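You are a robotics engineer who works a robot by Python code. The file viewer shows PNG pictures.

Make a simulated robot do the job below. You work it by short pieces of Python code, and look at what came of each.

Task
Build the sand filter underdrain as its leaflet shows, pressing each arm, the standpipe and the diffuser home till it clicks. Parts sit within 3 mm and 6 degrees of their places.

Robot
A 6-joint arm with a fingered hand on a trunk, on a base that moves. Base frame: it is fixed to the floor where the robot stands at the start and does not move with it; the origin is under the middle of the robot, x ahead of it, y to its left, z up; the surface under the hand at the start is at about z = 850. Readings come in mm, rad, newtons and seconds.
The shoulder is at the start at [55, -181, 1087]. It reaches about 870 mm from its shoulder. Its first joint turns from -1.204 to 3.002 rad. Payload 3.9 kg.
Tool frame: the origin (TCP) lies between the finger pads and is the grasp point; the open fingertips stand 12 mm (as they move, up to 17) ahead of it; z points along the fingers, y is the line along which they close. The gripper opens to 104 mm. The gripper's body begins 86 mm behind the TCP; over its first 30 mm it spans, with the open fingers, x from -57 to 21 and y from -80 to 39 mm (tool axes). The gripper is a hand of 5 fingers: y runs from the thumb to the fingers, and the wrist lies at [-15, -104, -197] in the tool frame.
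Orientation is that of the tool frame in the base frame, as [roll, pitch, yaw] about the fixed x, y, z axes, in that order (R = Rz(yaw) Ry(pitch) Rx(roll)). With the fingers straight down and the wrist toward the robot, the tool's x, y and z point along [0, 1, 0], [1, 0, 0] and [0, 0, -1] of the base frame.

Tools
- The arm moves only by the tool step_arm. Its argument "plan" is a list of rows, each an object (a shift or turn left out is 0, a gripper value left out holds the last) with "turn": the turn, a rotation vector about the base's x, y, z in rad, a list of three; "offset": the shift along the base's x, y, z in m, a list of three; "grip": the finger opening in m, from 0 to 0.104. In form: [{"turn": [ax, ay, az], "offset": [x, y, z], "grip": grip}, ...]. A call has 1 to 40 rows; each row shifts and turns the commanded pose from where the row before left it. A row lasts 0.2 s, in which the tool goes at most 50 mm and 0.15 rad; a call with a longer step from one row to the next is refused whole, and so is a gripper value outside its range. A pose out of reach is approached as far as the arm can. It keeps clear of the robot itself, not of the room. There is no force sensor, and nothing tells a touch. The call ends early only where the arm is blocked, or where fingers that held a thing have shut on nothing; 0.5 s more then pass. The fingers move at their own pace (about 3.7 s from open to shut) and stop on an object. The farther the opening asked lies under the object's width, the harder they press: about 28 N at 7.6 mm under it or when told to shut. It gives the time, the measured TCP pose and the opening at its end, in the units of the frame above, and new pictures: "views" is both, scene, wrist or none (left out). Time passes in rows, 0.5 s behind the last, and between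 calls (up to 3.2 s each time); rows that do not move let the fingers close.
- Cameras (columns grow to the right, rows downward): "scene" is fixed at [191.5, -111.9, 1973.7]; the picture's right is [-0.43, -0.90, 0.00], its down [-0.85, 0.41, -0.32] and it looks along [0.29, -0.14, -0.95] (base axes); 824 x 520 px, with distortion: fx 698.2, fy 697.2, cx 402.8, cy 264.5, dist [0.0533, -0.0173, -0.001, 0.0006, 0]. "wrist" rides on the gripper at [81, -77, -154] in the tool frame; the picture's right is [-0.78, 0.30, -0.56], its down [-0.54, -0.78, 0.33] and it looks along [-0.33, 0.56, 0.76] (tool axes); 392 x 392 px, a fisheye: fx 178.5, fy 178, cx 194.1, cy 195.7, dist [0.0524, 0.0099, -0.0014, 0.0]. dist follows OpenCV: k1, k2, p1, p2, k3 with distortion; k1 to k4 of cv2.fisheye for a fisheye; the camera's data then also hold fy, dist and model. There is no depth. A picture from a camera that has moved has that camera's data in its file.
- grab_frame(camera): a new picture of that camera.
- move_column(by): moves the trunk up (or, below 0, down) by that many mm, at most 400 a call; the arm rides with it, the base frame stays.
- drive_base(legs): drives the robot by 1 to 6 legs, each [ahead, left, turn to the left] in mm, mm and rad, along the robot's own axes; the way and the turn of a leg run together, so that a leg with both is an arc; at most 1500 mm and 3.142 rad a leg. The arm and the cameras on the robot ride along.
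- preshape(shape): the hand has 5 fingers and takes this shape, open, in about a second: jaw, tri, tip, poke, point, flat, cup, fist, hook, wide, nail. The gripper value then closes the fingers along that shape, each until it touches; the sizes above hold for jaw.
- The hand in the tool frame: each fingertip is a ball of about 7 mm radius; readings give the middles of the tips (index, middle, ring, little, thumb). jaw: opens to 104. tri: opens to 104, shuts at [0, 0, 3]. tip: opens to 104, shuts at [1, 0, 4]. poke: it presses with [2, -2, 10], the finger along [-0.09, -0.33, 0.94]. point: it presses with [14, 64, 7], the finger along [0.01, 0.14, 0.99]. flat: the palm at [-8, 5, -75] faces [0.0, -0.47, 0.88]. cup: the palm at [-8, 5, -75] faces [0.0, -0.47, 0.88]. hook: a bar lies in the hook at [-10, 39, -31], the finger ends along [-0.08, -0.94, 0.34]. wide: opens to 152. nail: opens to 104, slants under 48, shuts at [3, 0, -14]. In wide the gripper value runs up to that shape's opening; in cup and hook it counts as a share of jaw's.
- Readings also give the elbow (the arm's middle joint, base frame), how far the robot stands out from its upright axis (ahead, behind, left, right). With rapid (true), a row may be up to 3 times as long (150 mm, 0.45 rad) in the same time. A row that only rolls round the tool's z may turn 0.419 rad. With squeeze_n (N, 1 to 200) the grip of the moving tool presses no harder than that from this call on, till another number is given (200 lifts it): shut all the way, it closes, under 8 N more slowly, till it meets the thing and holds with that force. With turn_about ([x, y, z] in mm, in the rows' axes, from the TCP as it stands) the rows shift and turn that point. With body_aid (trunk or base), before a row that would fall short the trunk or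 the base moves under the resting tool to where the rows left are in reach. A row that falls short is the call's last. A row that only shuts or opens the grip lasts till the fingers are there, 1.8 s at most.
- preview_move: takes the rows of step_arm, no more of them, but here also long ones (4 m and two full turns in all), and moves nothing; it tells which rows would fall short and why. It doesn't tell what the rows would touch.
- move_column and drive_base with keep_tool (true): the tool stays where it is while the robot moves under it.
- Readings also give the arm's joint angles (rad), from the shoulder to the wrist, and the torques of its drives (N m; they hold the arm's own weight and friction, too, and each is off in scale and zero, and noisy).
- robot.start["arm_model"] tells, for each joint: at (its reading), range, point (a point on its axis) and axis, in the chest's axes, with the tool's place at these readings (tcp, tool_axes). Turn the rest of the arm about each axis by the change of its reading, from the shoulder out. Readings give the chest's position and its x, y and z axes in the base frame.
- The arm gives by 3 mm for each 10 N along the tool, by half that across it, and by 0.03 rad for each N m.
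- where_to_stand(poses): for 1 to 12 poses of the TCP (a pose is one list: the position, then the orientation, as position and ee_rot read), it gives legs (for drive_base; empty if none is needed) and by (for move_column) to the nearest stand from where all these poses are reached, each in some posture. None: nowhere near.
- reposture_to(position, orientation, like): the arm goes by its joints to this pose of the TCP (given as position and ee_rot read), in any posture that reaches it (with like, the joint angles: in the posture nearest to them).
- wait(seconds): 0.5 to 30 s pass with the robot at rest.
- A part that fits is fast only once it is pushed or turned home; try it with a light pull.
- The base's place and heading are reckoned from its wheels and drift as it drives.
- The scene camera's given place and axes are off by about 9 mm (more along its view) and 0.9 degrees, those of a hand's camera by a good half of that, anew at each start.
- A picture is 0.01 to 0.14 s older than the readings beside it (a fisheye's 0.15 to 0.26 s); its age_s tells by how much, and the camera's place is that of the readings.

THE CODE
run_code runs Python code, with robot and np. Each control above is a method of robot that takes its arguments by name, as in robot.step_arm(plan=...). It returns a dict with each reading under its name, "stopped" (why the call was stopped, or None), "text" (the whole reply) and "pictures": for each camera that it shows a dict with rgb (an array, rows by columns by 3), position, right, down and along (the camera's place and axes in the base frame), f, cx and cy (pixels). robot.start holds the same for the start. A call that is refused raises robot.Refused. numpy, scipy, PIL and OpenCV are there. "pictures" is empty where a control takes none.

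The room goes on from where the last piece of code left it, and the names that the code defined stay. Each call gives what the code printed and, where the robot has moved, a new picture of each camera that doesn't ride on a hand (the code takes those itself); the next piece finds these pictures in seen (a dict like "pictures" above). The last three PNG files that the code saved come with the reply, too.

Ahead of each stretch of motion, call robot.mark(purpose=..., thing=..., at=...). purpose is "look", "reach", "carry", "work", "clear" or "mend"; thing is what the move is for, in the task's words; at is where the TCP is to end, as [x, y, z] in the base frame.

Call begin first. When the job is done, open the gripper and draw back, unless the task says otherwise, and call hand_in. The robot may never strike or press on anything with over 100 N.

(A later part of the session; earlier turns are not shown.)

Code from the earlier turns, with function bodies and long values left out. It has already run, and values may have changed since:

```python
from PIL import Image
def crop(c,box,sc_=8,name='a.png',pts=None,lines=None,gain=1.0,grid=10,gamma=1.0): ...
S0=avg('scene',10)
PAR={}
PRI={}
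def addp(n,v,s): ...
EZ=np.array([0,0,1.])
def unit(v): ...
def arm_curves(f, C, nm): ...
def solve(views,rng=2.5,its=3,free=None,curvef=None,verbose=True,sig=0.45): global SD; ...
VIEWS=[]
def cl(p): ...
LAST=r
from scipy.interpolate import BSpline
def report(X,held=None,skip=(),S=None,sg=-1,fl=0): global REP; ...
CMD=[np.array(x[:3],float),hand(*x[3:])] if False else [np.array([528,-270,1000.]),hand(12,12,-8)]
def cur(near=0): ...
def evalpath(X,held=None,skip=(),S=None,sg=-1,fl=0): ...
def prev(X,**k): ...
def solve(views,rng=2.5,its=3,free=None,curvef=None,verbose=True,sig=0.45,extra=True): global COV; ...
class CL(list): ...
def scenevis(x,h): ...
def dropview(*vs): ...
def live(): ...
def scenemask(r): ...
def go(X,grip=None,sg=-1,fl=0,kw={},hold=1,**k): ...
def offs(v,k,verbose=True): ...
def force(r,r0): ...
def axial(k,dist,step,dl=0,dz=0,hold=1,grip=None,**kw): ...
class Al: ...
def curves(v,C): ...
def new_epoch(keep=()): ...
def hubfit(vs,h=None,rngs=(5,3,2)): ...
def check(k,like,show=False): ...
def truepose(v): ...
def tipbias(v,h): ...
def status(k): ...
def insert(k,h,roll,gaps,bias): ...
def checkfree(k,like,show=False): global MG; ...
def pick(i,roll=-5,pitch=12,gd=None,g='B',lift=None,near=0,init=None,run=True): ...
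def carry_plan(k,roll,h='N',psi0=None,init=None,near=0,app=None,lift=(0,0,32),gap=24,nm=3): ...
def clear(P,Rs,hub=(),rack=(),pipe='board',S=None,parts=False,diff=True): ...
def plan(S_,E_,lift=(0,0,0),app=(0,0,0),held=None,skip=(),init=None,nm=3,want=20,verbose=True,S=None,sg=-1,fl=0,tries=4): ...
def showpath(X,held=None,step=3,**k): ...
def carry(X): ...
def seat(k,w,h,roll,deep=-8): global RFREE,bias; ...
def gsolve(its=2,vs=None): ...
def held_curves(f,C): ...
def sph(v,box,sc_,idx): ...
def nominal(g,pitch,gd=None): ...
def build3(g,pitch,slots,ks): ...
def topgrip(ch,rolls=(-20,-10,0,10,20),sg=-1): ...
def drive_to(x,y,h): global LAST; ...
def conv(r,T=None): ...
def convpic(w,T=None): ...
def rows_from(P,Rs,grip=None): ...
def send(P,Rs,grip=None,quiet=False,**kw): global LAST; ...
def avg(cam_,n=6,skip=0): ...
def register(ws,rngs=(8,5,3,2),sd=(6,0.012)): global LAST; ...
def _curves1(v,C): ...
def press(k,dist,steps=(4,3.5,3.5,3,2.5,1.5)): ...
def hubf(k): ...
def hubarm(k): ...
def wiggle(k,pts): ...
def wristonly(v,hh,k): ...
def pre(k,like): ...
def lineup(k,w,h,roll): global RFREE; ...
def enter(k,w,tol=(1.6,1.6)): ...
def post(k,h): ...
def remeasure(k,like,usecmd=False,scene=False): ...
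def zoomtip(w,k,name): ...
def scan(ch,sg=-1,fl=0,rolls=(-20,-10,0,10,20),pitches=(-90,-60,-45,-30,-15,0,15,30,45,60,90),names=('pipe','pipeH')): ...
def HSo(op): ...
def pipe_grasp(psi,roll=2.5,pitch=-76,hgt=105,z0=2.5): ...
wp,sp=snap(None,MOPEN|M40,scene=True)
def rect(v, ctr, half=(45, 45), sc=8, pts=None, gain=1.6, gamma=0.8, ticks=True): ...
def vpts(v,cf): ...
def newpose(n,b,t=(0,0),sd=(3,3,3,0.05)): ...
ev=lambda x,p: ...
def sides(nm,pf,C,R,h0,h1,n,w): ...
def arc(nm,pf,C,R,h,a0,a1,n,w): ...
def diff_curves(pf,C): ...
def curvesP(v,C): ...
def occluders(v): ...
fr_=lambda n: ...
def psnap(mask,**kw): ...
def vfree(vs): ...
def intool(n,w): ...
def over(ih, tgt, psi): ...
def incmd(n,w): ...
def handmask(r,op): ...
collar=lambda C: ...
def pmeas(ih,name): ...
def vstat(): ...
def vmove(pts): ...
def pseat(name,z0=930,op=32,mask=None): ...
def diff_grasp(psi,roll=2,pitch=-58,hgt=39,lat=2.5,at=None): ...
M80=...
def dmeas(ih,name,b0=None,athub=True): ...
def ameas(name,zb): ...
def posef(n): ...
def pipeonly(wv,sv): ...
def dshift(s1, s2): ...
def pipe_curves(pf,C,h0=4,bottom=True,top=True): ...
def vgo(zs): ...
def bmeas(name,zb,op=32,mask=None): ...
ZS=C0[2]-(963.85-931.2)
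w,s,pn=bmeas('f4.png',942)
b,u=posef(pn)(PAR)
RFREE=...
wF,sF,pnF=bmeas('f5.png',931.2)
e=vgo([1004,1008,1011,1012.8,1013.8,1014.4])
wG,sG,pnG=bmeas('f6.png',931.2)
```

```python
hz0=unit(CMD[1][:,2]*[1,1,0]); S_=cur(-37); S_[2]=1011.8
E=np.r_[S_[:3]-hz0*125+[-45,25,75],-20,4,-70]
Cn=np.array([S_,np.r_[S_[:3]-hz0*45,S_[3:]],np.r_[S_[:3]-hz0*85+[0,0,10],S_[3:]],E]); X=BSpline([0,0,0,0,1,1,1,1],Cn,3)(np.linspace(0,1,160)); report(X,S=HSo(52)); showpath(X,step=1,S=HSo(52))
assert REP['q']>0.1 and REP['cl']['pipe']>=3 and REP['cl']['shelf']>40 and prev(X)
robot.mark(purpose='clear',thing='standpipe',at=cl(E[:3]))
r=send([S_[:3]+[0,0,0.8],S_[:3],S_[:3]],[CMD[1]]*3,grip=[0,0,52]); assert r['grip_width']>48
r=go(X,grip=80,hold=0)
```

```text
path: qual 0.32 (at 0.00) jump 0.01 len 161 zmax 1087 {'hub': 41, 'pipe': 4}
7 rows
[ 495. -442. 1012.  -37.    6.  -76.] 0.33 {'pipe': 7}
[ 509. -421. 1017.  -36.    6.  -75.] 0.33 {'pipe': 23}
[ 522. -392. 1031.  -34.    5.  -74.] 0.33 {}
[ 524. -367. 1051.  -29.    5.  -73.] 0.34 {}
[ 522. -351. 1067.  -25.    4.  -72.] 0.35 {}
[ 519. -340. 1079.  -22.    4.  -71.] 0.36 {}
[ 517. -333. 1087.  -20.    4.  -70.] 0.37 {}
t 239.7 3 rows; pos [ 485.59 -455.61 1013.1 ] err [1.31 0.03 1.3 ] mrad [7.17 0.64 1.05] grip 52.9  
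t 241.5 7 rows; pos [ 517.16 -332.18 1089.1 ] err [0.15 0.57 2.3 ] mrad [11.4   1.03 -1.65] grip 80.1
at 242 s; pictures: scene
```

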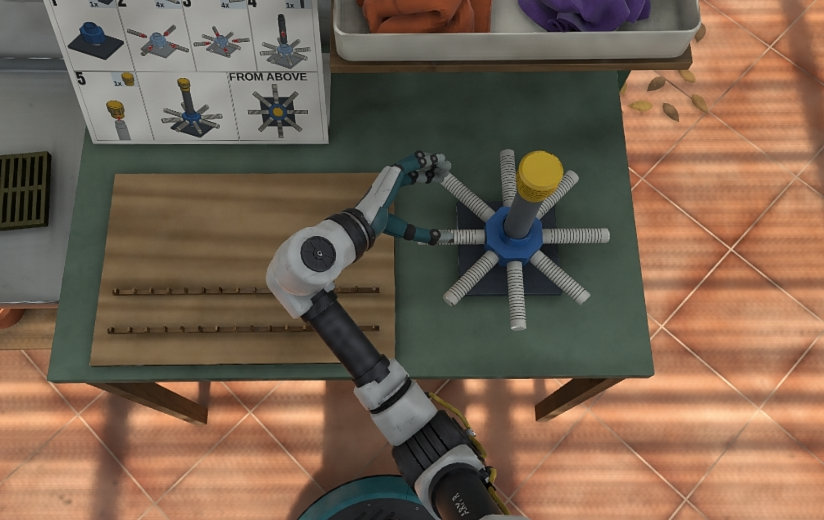

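```python
wH,sH,pnH=bmeas('z1.png',931.3,80,M80); print('rise vs held-under-pull %.2f'%dshift(sG,sH))
Image.fromarray(np.hstack([crop(wH,(40,120,250,300),5,None,gain=1.5),crop(sH,(405,135,625,340),4,None)[:820].tolist() and np.pad(crop(sH,(405,135,625,340),4,None),((0,80),(0,0),(0,0)))])).save('z2.png')
def armf(k):
    def f(p):
        a,d=hubarm(k)(p); l=np.cross(EZ,d); return a-d*p['F%dg'%k],unit(d+l*p['F%dy'%k]+EZ*p['F%dp'%k])
    return f
for k in range(8): addp('F%dg'%k,0,2); addp('F%dy'%k,0,0.05); addp('F%dp'%k,0,0.05)
def curvesF(v,C):
    o=[x for x in list.__iter__(curvesP(v,C)) if not x[0].startswith('harm')]
    for k in range(8): o+=arm_curves(armf(k),C,'harm')
    return CL(o)
for rng in (3,2,1.5): solve([wH,sH],rng,3,lambda n:n[0]=='F' or n.startswith(vfree([wH])),curvesF,extra=False,verbose=False)
for k in range(8): print(k,'out %.1f±%.1f mm  yaw %.1f±%.1f  droop %.1f±%.1f deg'%(PAR['F%dg'%k],SD['F%dg'%k],*np.degrees([PAR['F%dy'%k],SD['F%dy'%k],PAR['F%dp'%k],SD['F%dp'%k]])))
Image.fromarray(np.vstack([np.asarray(S0['rgb']).astype(np.uint8),np.asarray(sH['rgb']).astype(np.uint8)])).save('z3.png')
```

```text
1.2 490:0.18 532:0.13
pipe bottom [  0.58  -0.52 931.61] ± [0.35 0.55 1.17] tilt [-0.14  0.11] top px [[540.44 170.18]]
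149 [ 2.34 -0.21 -4.12] [-4.76 -4.69 -4.61]
(array([ 98.49,  21.16, 174.32]), array([-0.93, -0.07, -0.35]))
rise vs held-under-pull -0.02
0 out 0.4±0.3 mm  yaw 0.0±0.1  droop -0.5±0.3 deg
1 out 0.1±0.3 mm  yaw 0.5±0.2  droop 0.7±0.4 deg
2 out 0.2±0.8 mm  yaw 0.4±0.6  droop 0.8±1.4 deg
3 out -0.7±0.8 mm  yaw 0.1±0.2  droop 0.6±0.6 deg
4 out -0.4±0.9 mm  yaw -0.1±0.2  droop 0.9±0.5 deg
5 out 0.4±0.4 mm  yaw 0.1±0.2  droop -0.1±0.3 deg
6 out 0.4±0.3 mm  yaw 0.2±0.3  droop -0.1±0.4 deg
7 out 0.3±0.3 mm  yaw 0.1±0.1  droop -1.4±0.2 deg
at 242 s; pictures: z1.png, z2.png, z3.png
```

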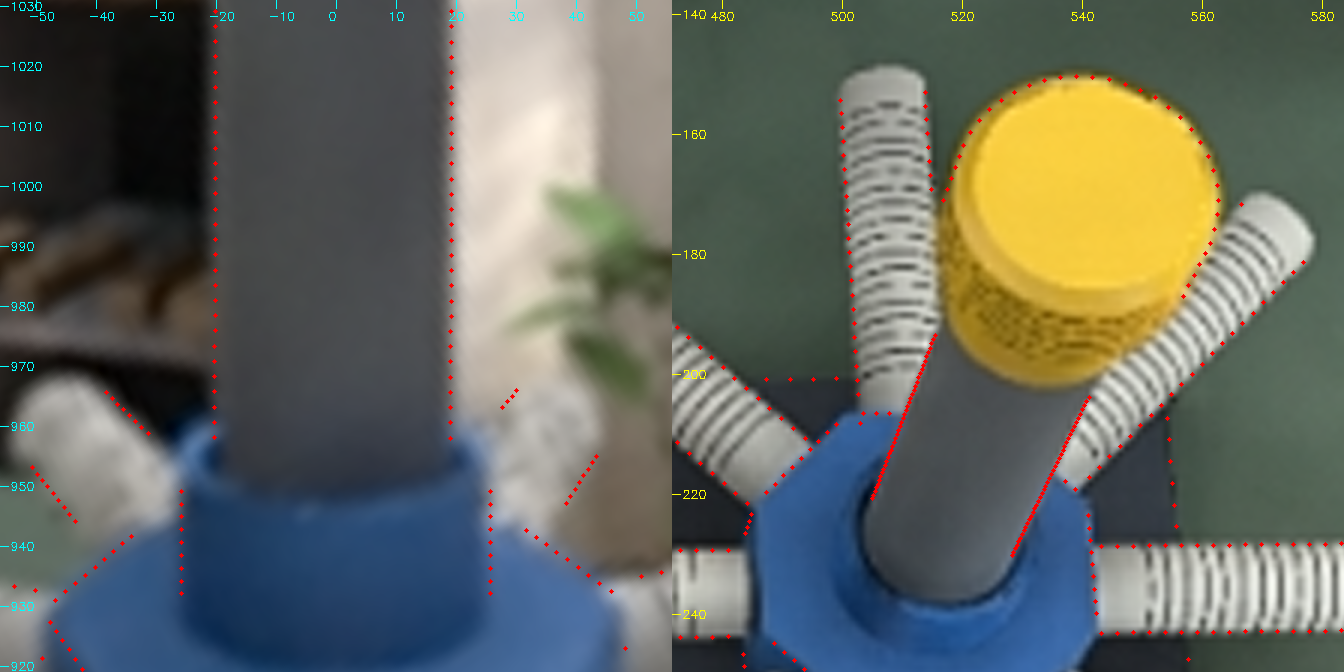

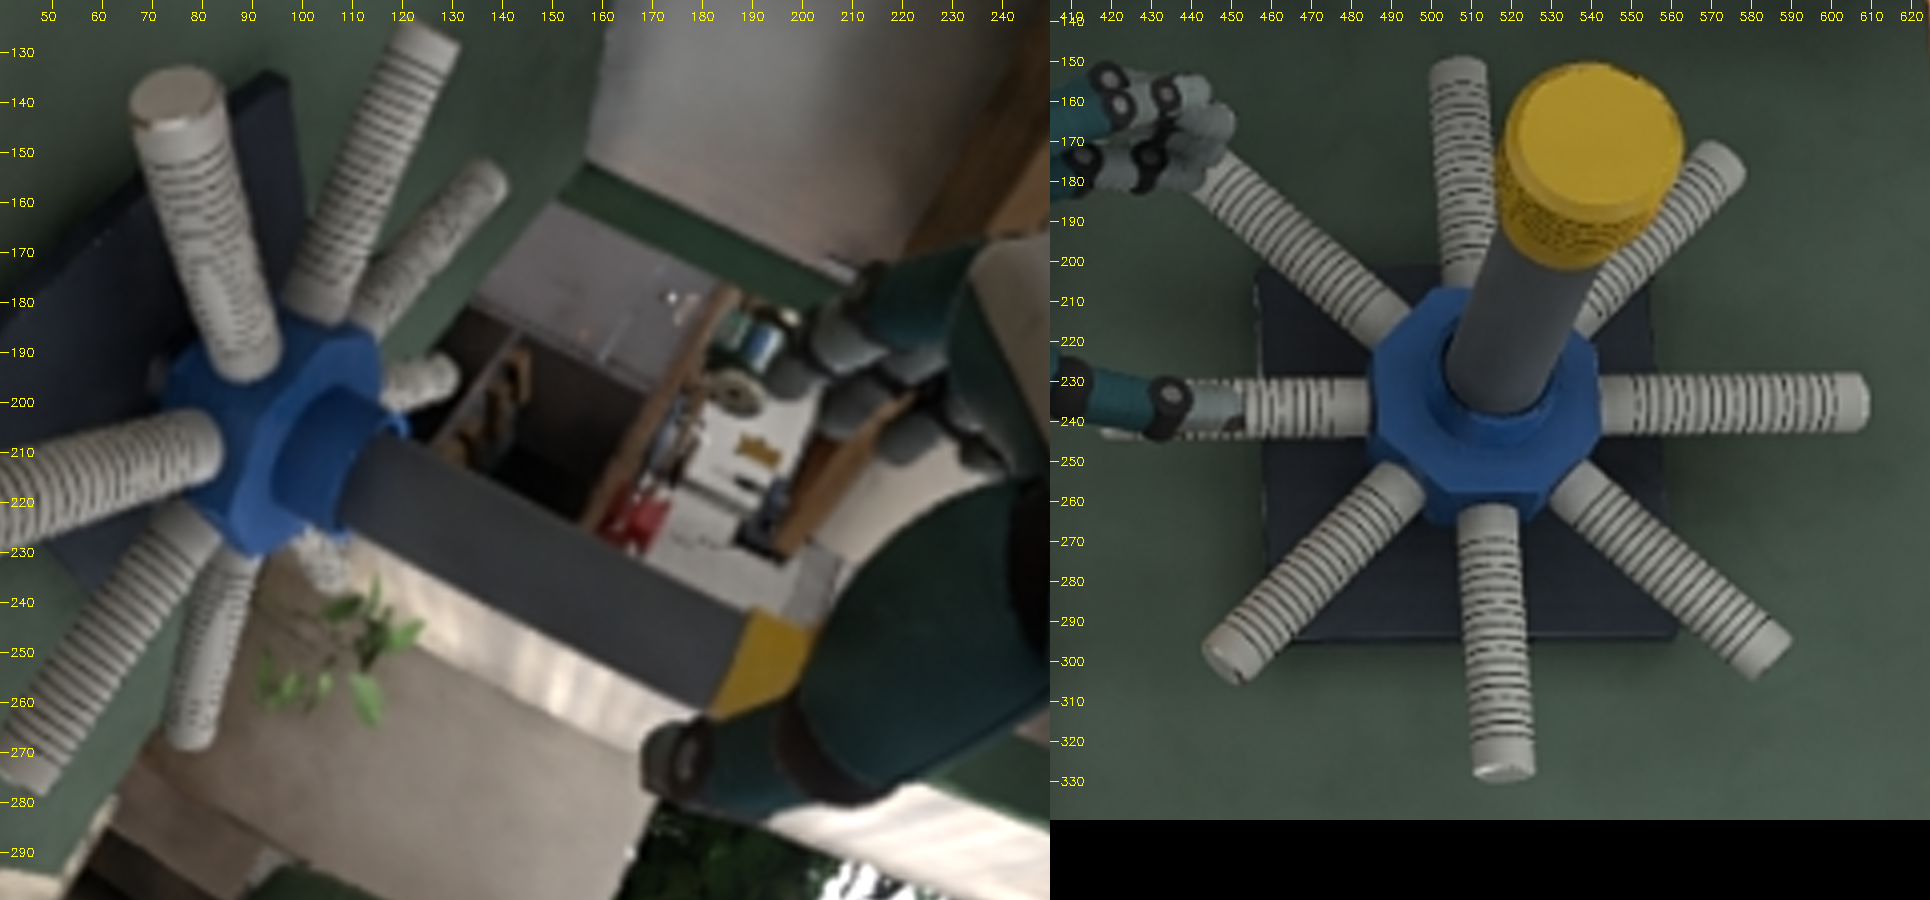

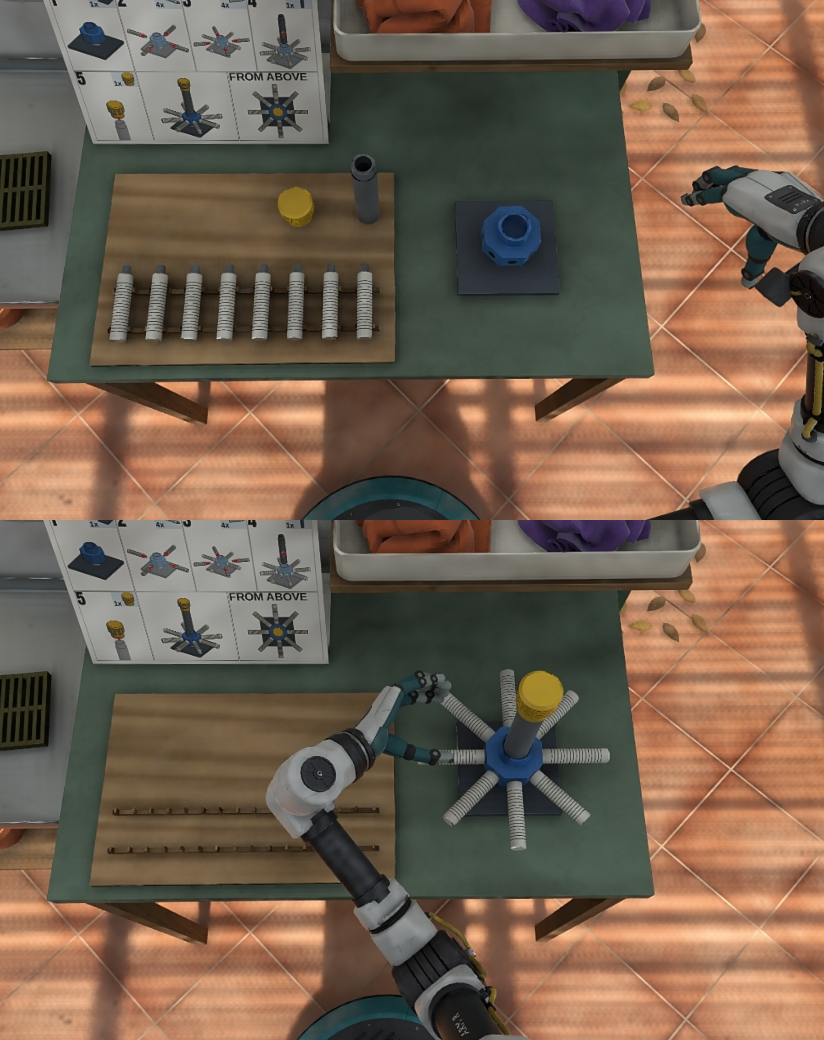

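```python
wI,sI,pnI=bmeas('z4.png',931.3,80,M80)
vs=[VIEWS[i] for i in (131,133,135,141,147)]+[wI,sI]
for i in range(3): PRI[f"v{wI['id']}t{i}"]=(PRI[f"v{wI['id']}t{i}"][0],2.5); PRI[f"v{wI['id']}r{i}"]=(0,0.008)
for k in range(8): addp('F%dg'%k,0,2); addp('F%dy'%k,0,0.05); addp('F%dp'%k,0,0.05)
for rng in (3,2,1.5): solve(vs,rng,3,lambda n:n[0]=='F' or n.startswith(vfree(vs)),curvesF,extra=False,verbose=False)
for k in range(8): print(k,'out %.1f mm  yaw %.1f  droop %.1f±%.1f deg'%(PAR['F%dg'%k],*np.degrees([PAR['F%dy'%k],PAR['F%dp'%k],SD['F%dp'%k]])))
print({k:int(v[0]) for k,v in evalpath(cur(-20)[None],S=HSo(80))[2].items()})
```

```text
1.2 493:0.18 533:0.13
pipe bottom [  0.57  -0.49 931.78] ± [0.35 0.55 1.17] tilt [-0.16  0.12] top px [[540.44 170.19]]
151 [ 2.32 -0.21 -4.12] [-4.84 -4.9  -4.72]
(array([ 98.36,  21.15, 174.23]), array([-0.93, -0.07, -0.35]))
0 out 0.2 mm  yaw 0.1  droop -0.0±0.1 deg
1 out -0.2 mm  yaw 0.5  droop 0.6±0.2 deg
2 out 0.6 mm  yaw 0.7  droop 1.7±1.5 deg
3 out -0.9 mm  yaw -0.0  droop 0.5±0.2 deg
4 out -1.0 mm  yaw -0.1  droop 0.4±0.1 deg
5 out 0.2 mm  yaw -0.1  droop 0.2±0.1 deg
6 out 0.6 mm  yaw 0.6  droop -1.3±0.1 deg
7 out 0.5 mm  yaw -0.0  droop -0.4±0.1 deg
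{'shelf': 122, 'hub': 153, 'table': 187, 'pipe': 96, 'h6': 148, 'h4': 190, 'h2': 225, 'h0': 195, 'h3': 212, 'h7': 162, 'h5': 160, 'h1': 217, 'rail': 169}
at 242 s; pictures: z4.png
```

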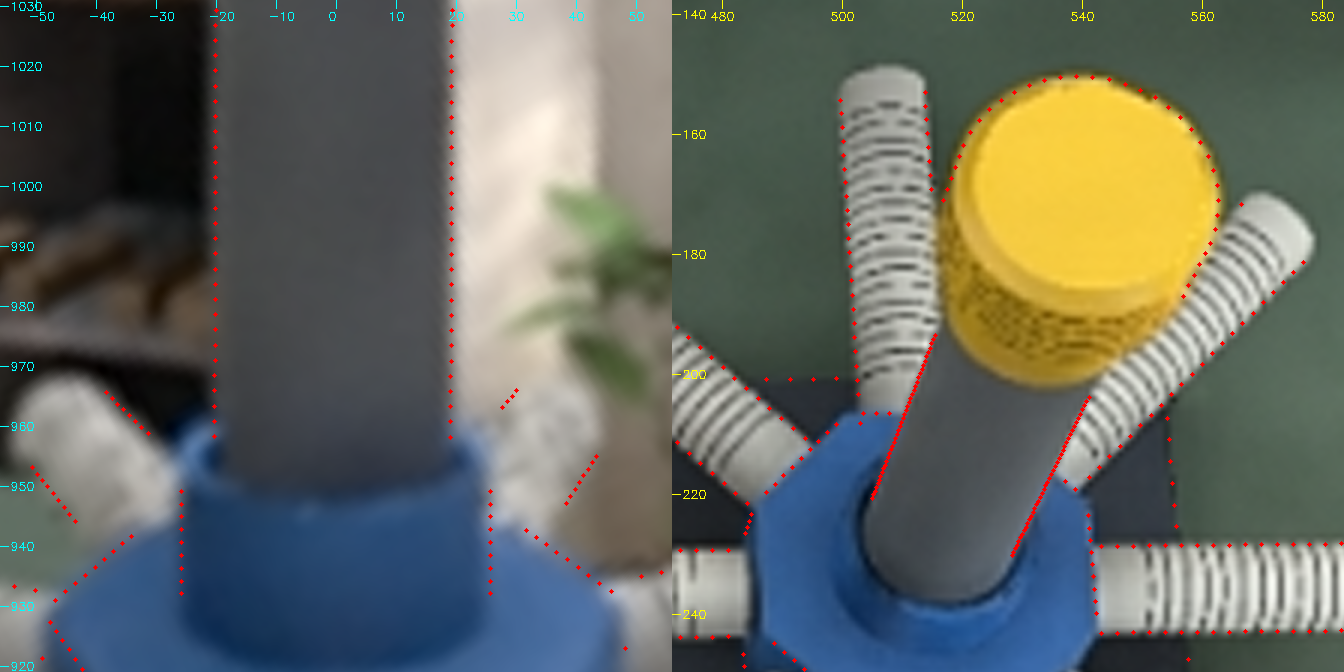

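```python
svs=[v for v in VIEWS if v['model']!='fisheye' and 2 in v.get('hub',[]) and 'r' in v]
for v in (svs[0],svs[3],sp,sI):
    v2=dict(v); v2['static']=True
    addp('F2g',0,0.01); addp('F2y',0,1e-4); addp('F2p',0.02,0.1)
    for rng in (2.5,1.5): solve([v2],rng,4,lambda n:n.startswith('F2'),lambda v,C:CL(arm_curves(armf(2),C,'harm')),extra=False,verbose=False)
    print('t %.0f droop %.1f±%.1f'%(v['r']['time_s'],np.degrees(PAR['F2p']),np.degrees(SD['F2p'])))
```

```text
t 82 droop -0.9±0.3
t 110 droop -0.0±0.5
t 181 droop -0.1±0.3
t 242 droop -0.0±0.3
at 242 s; pictures: none, as the robot has not moved
```

Request:
hand_in()

```text
Handed in.
```

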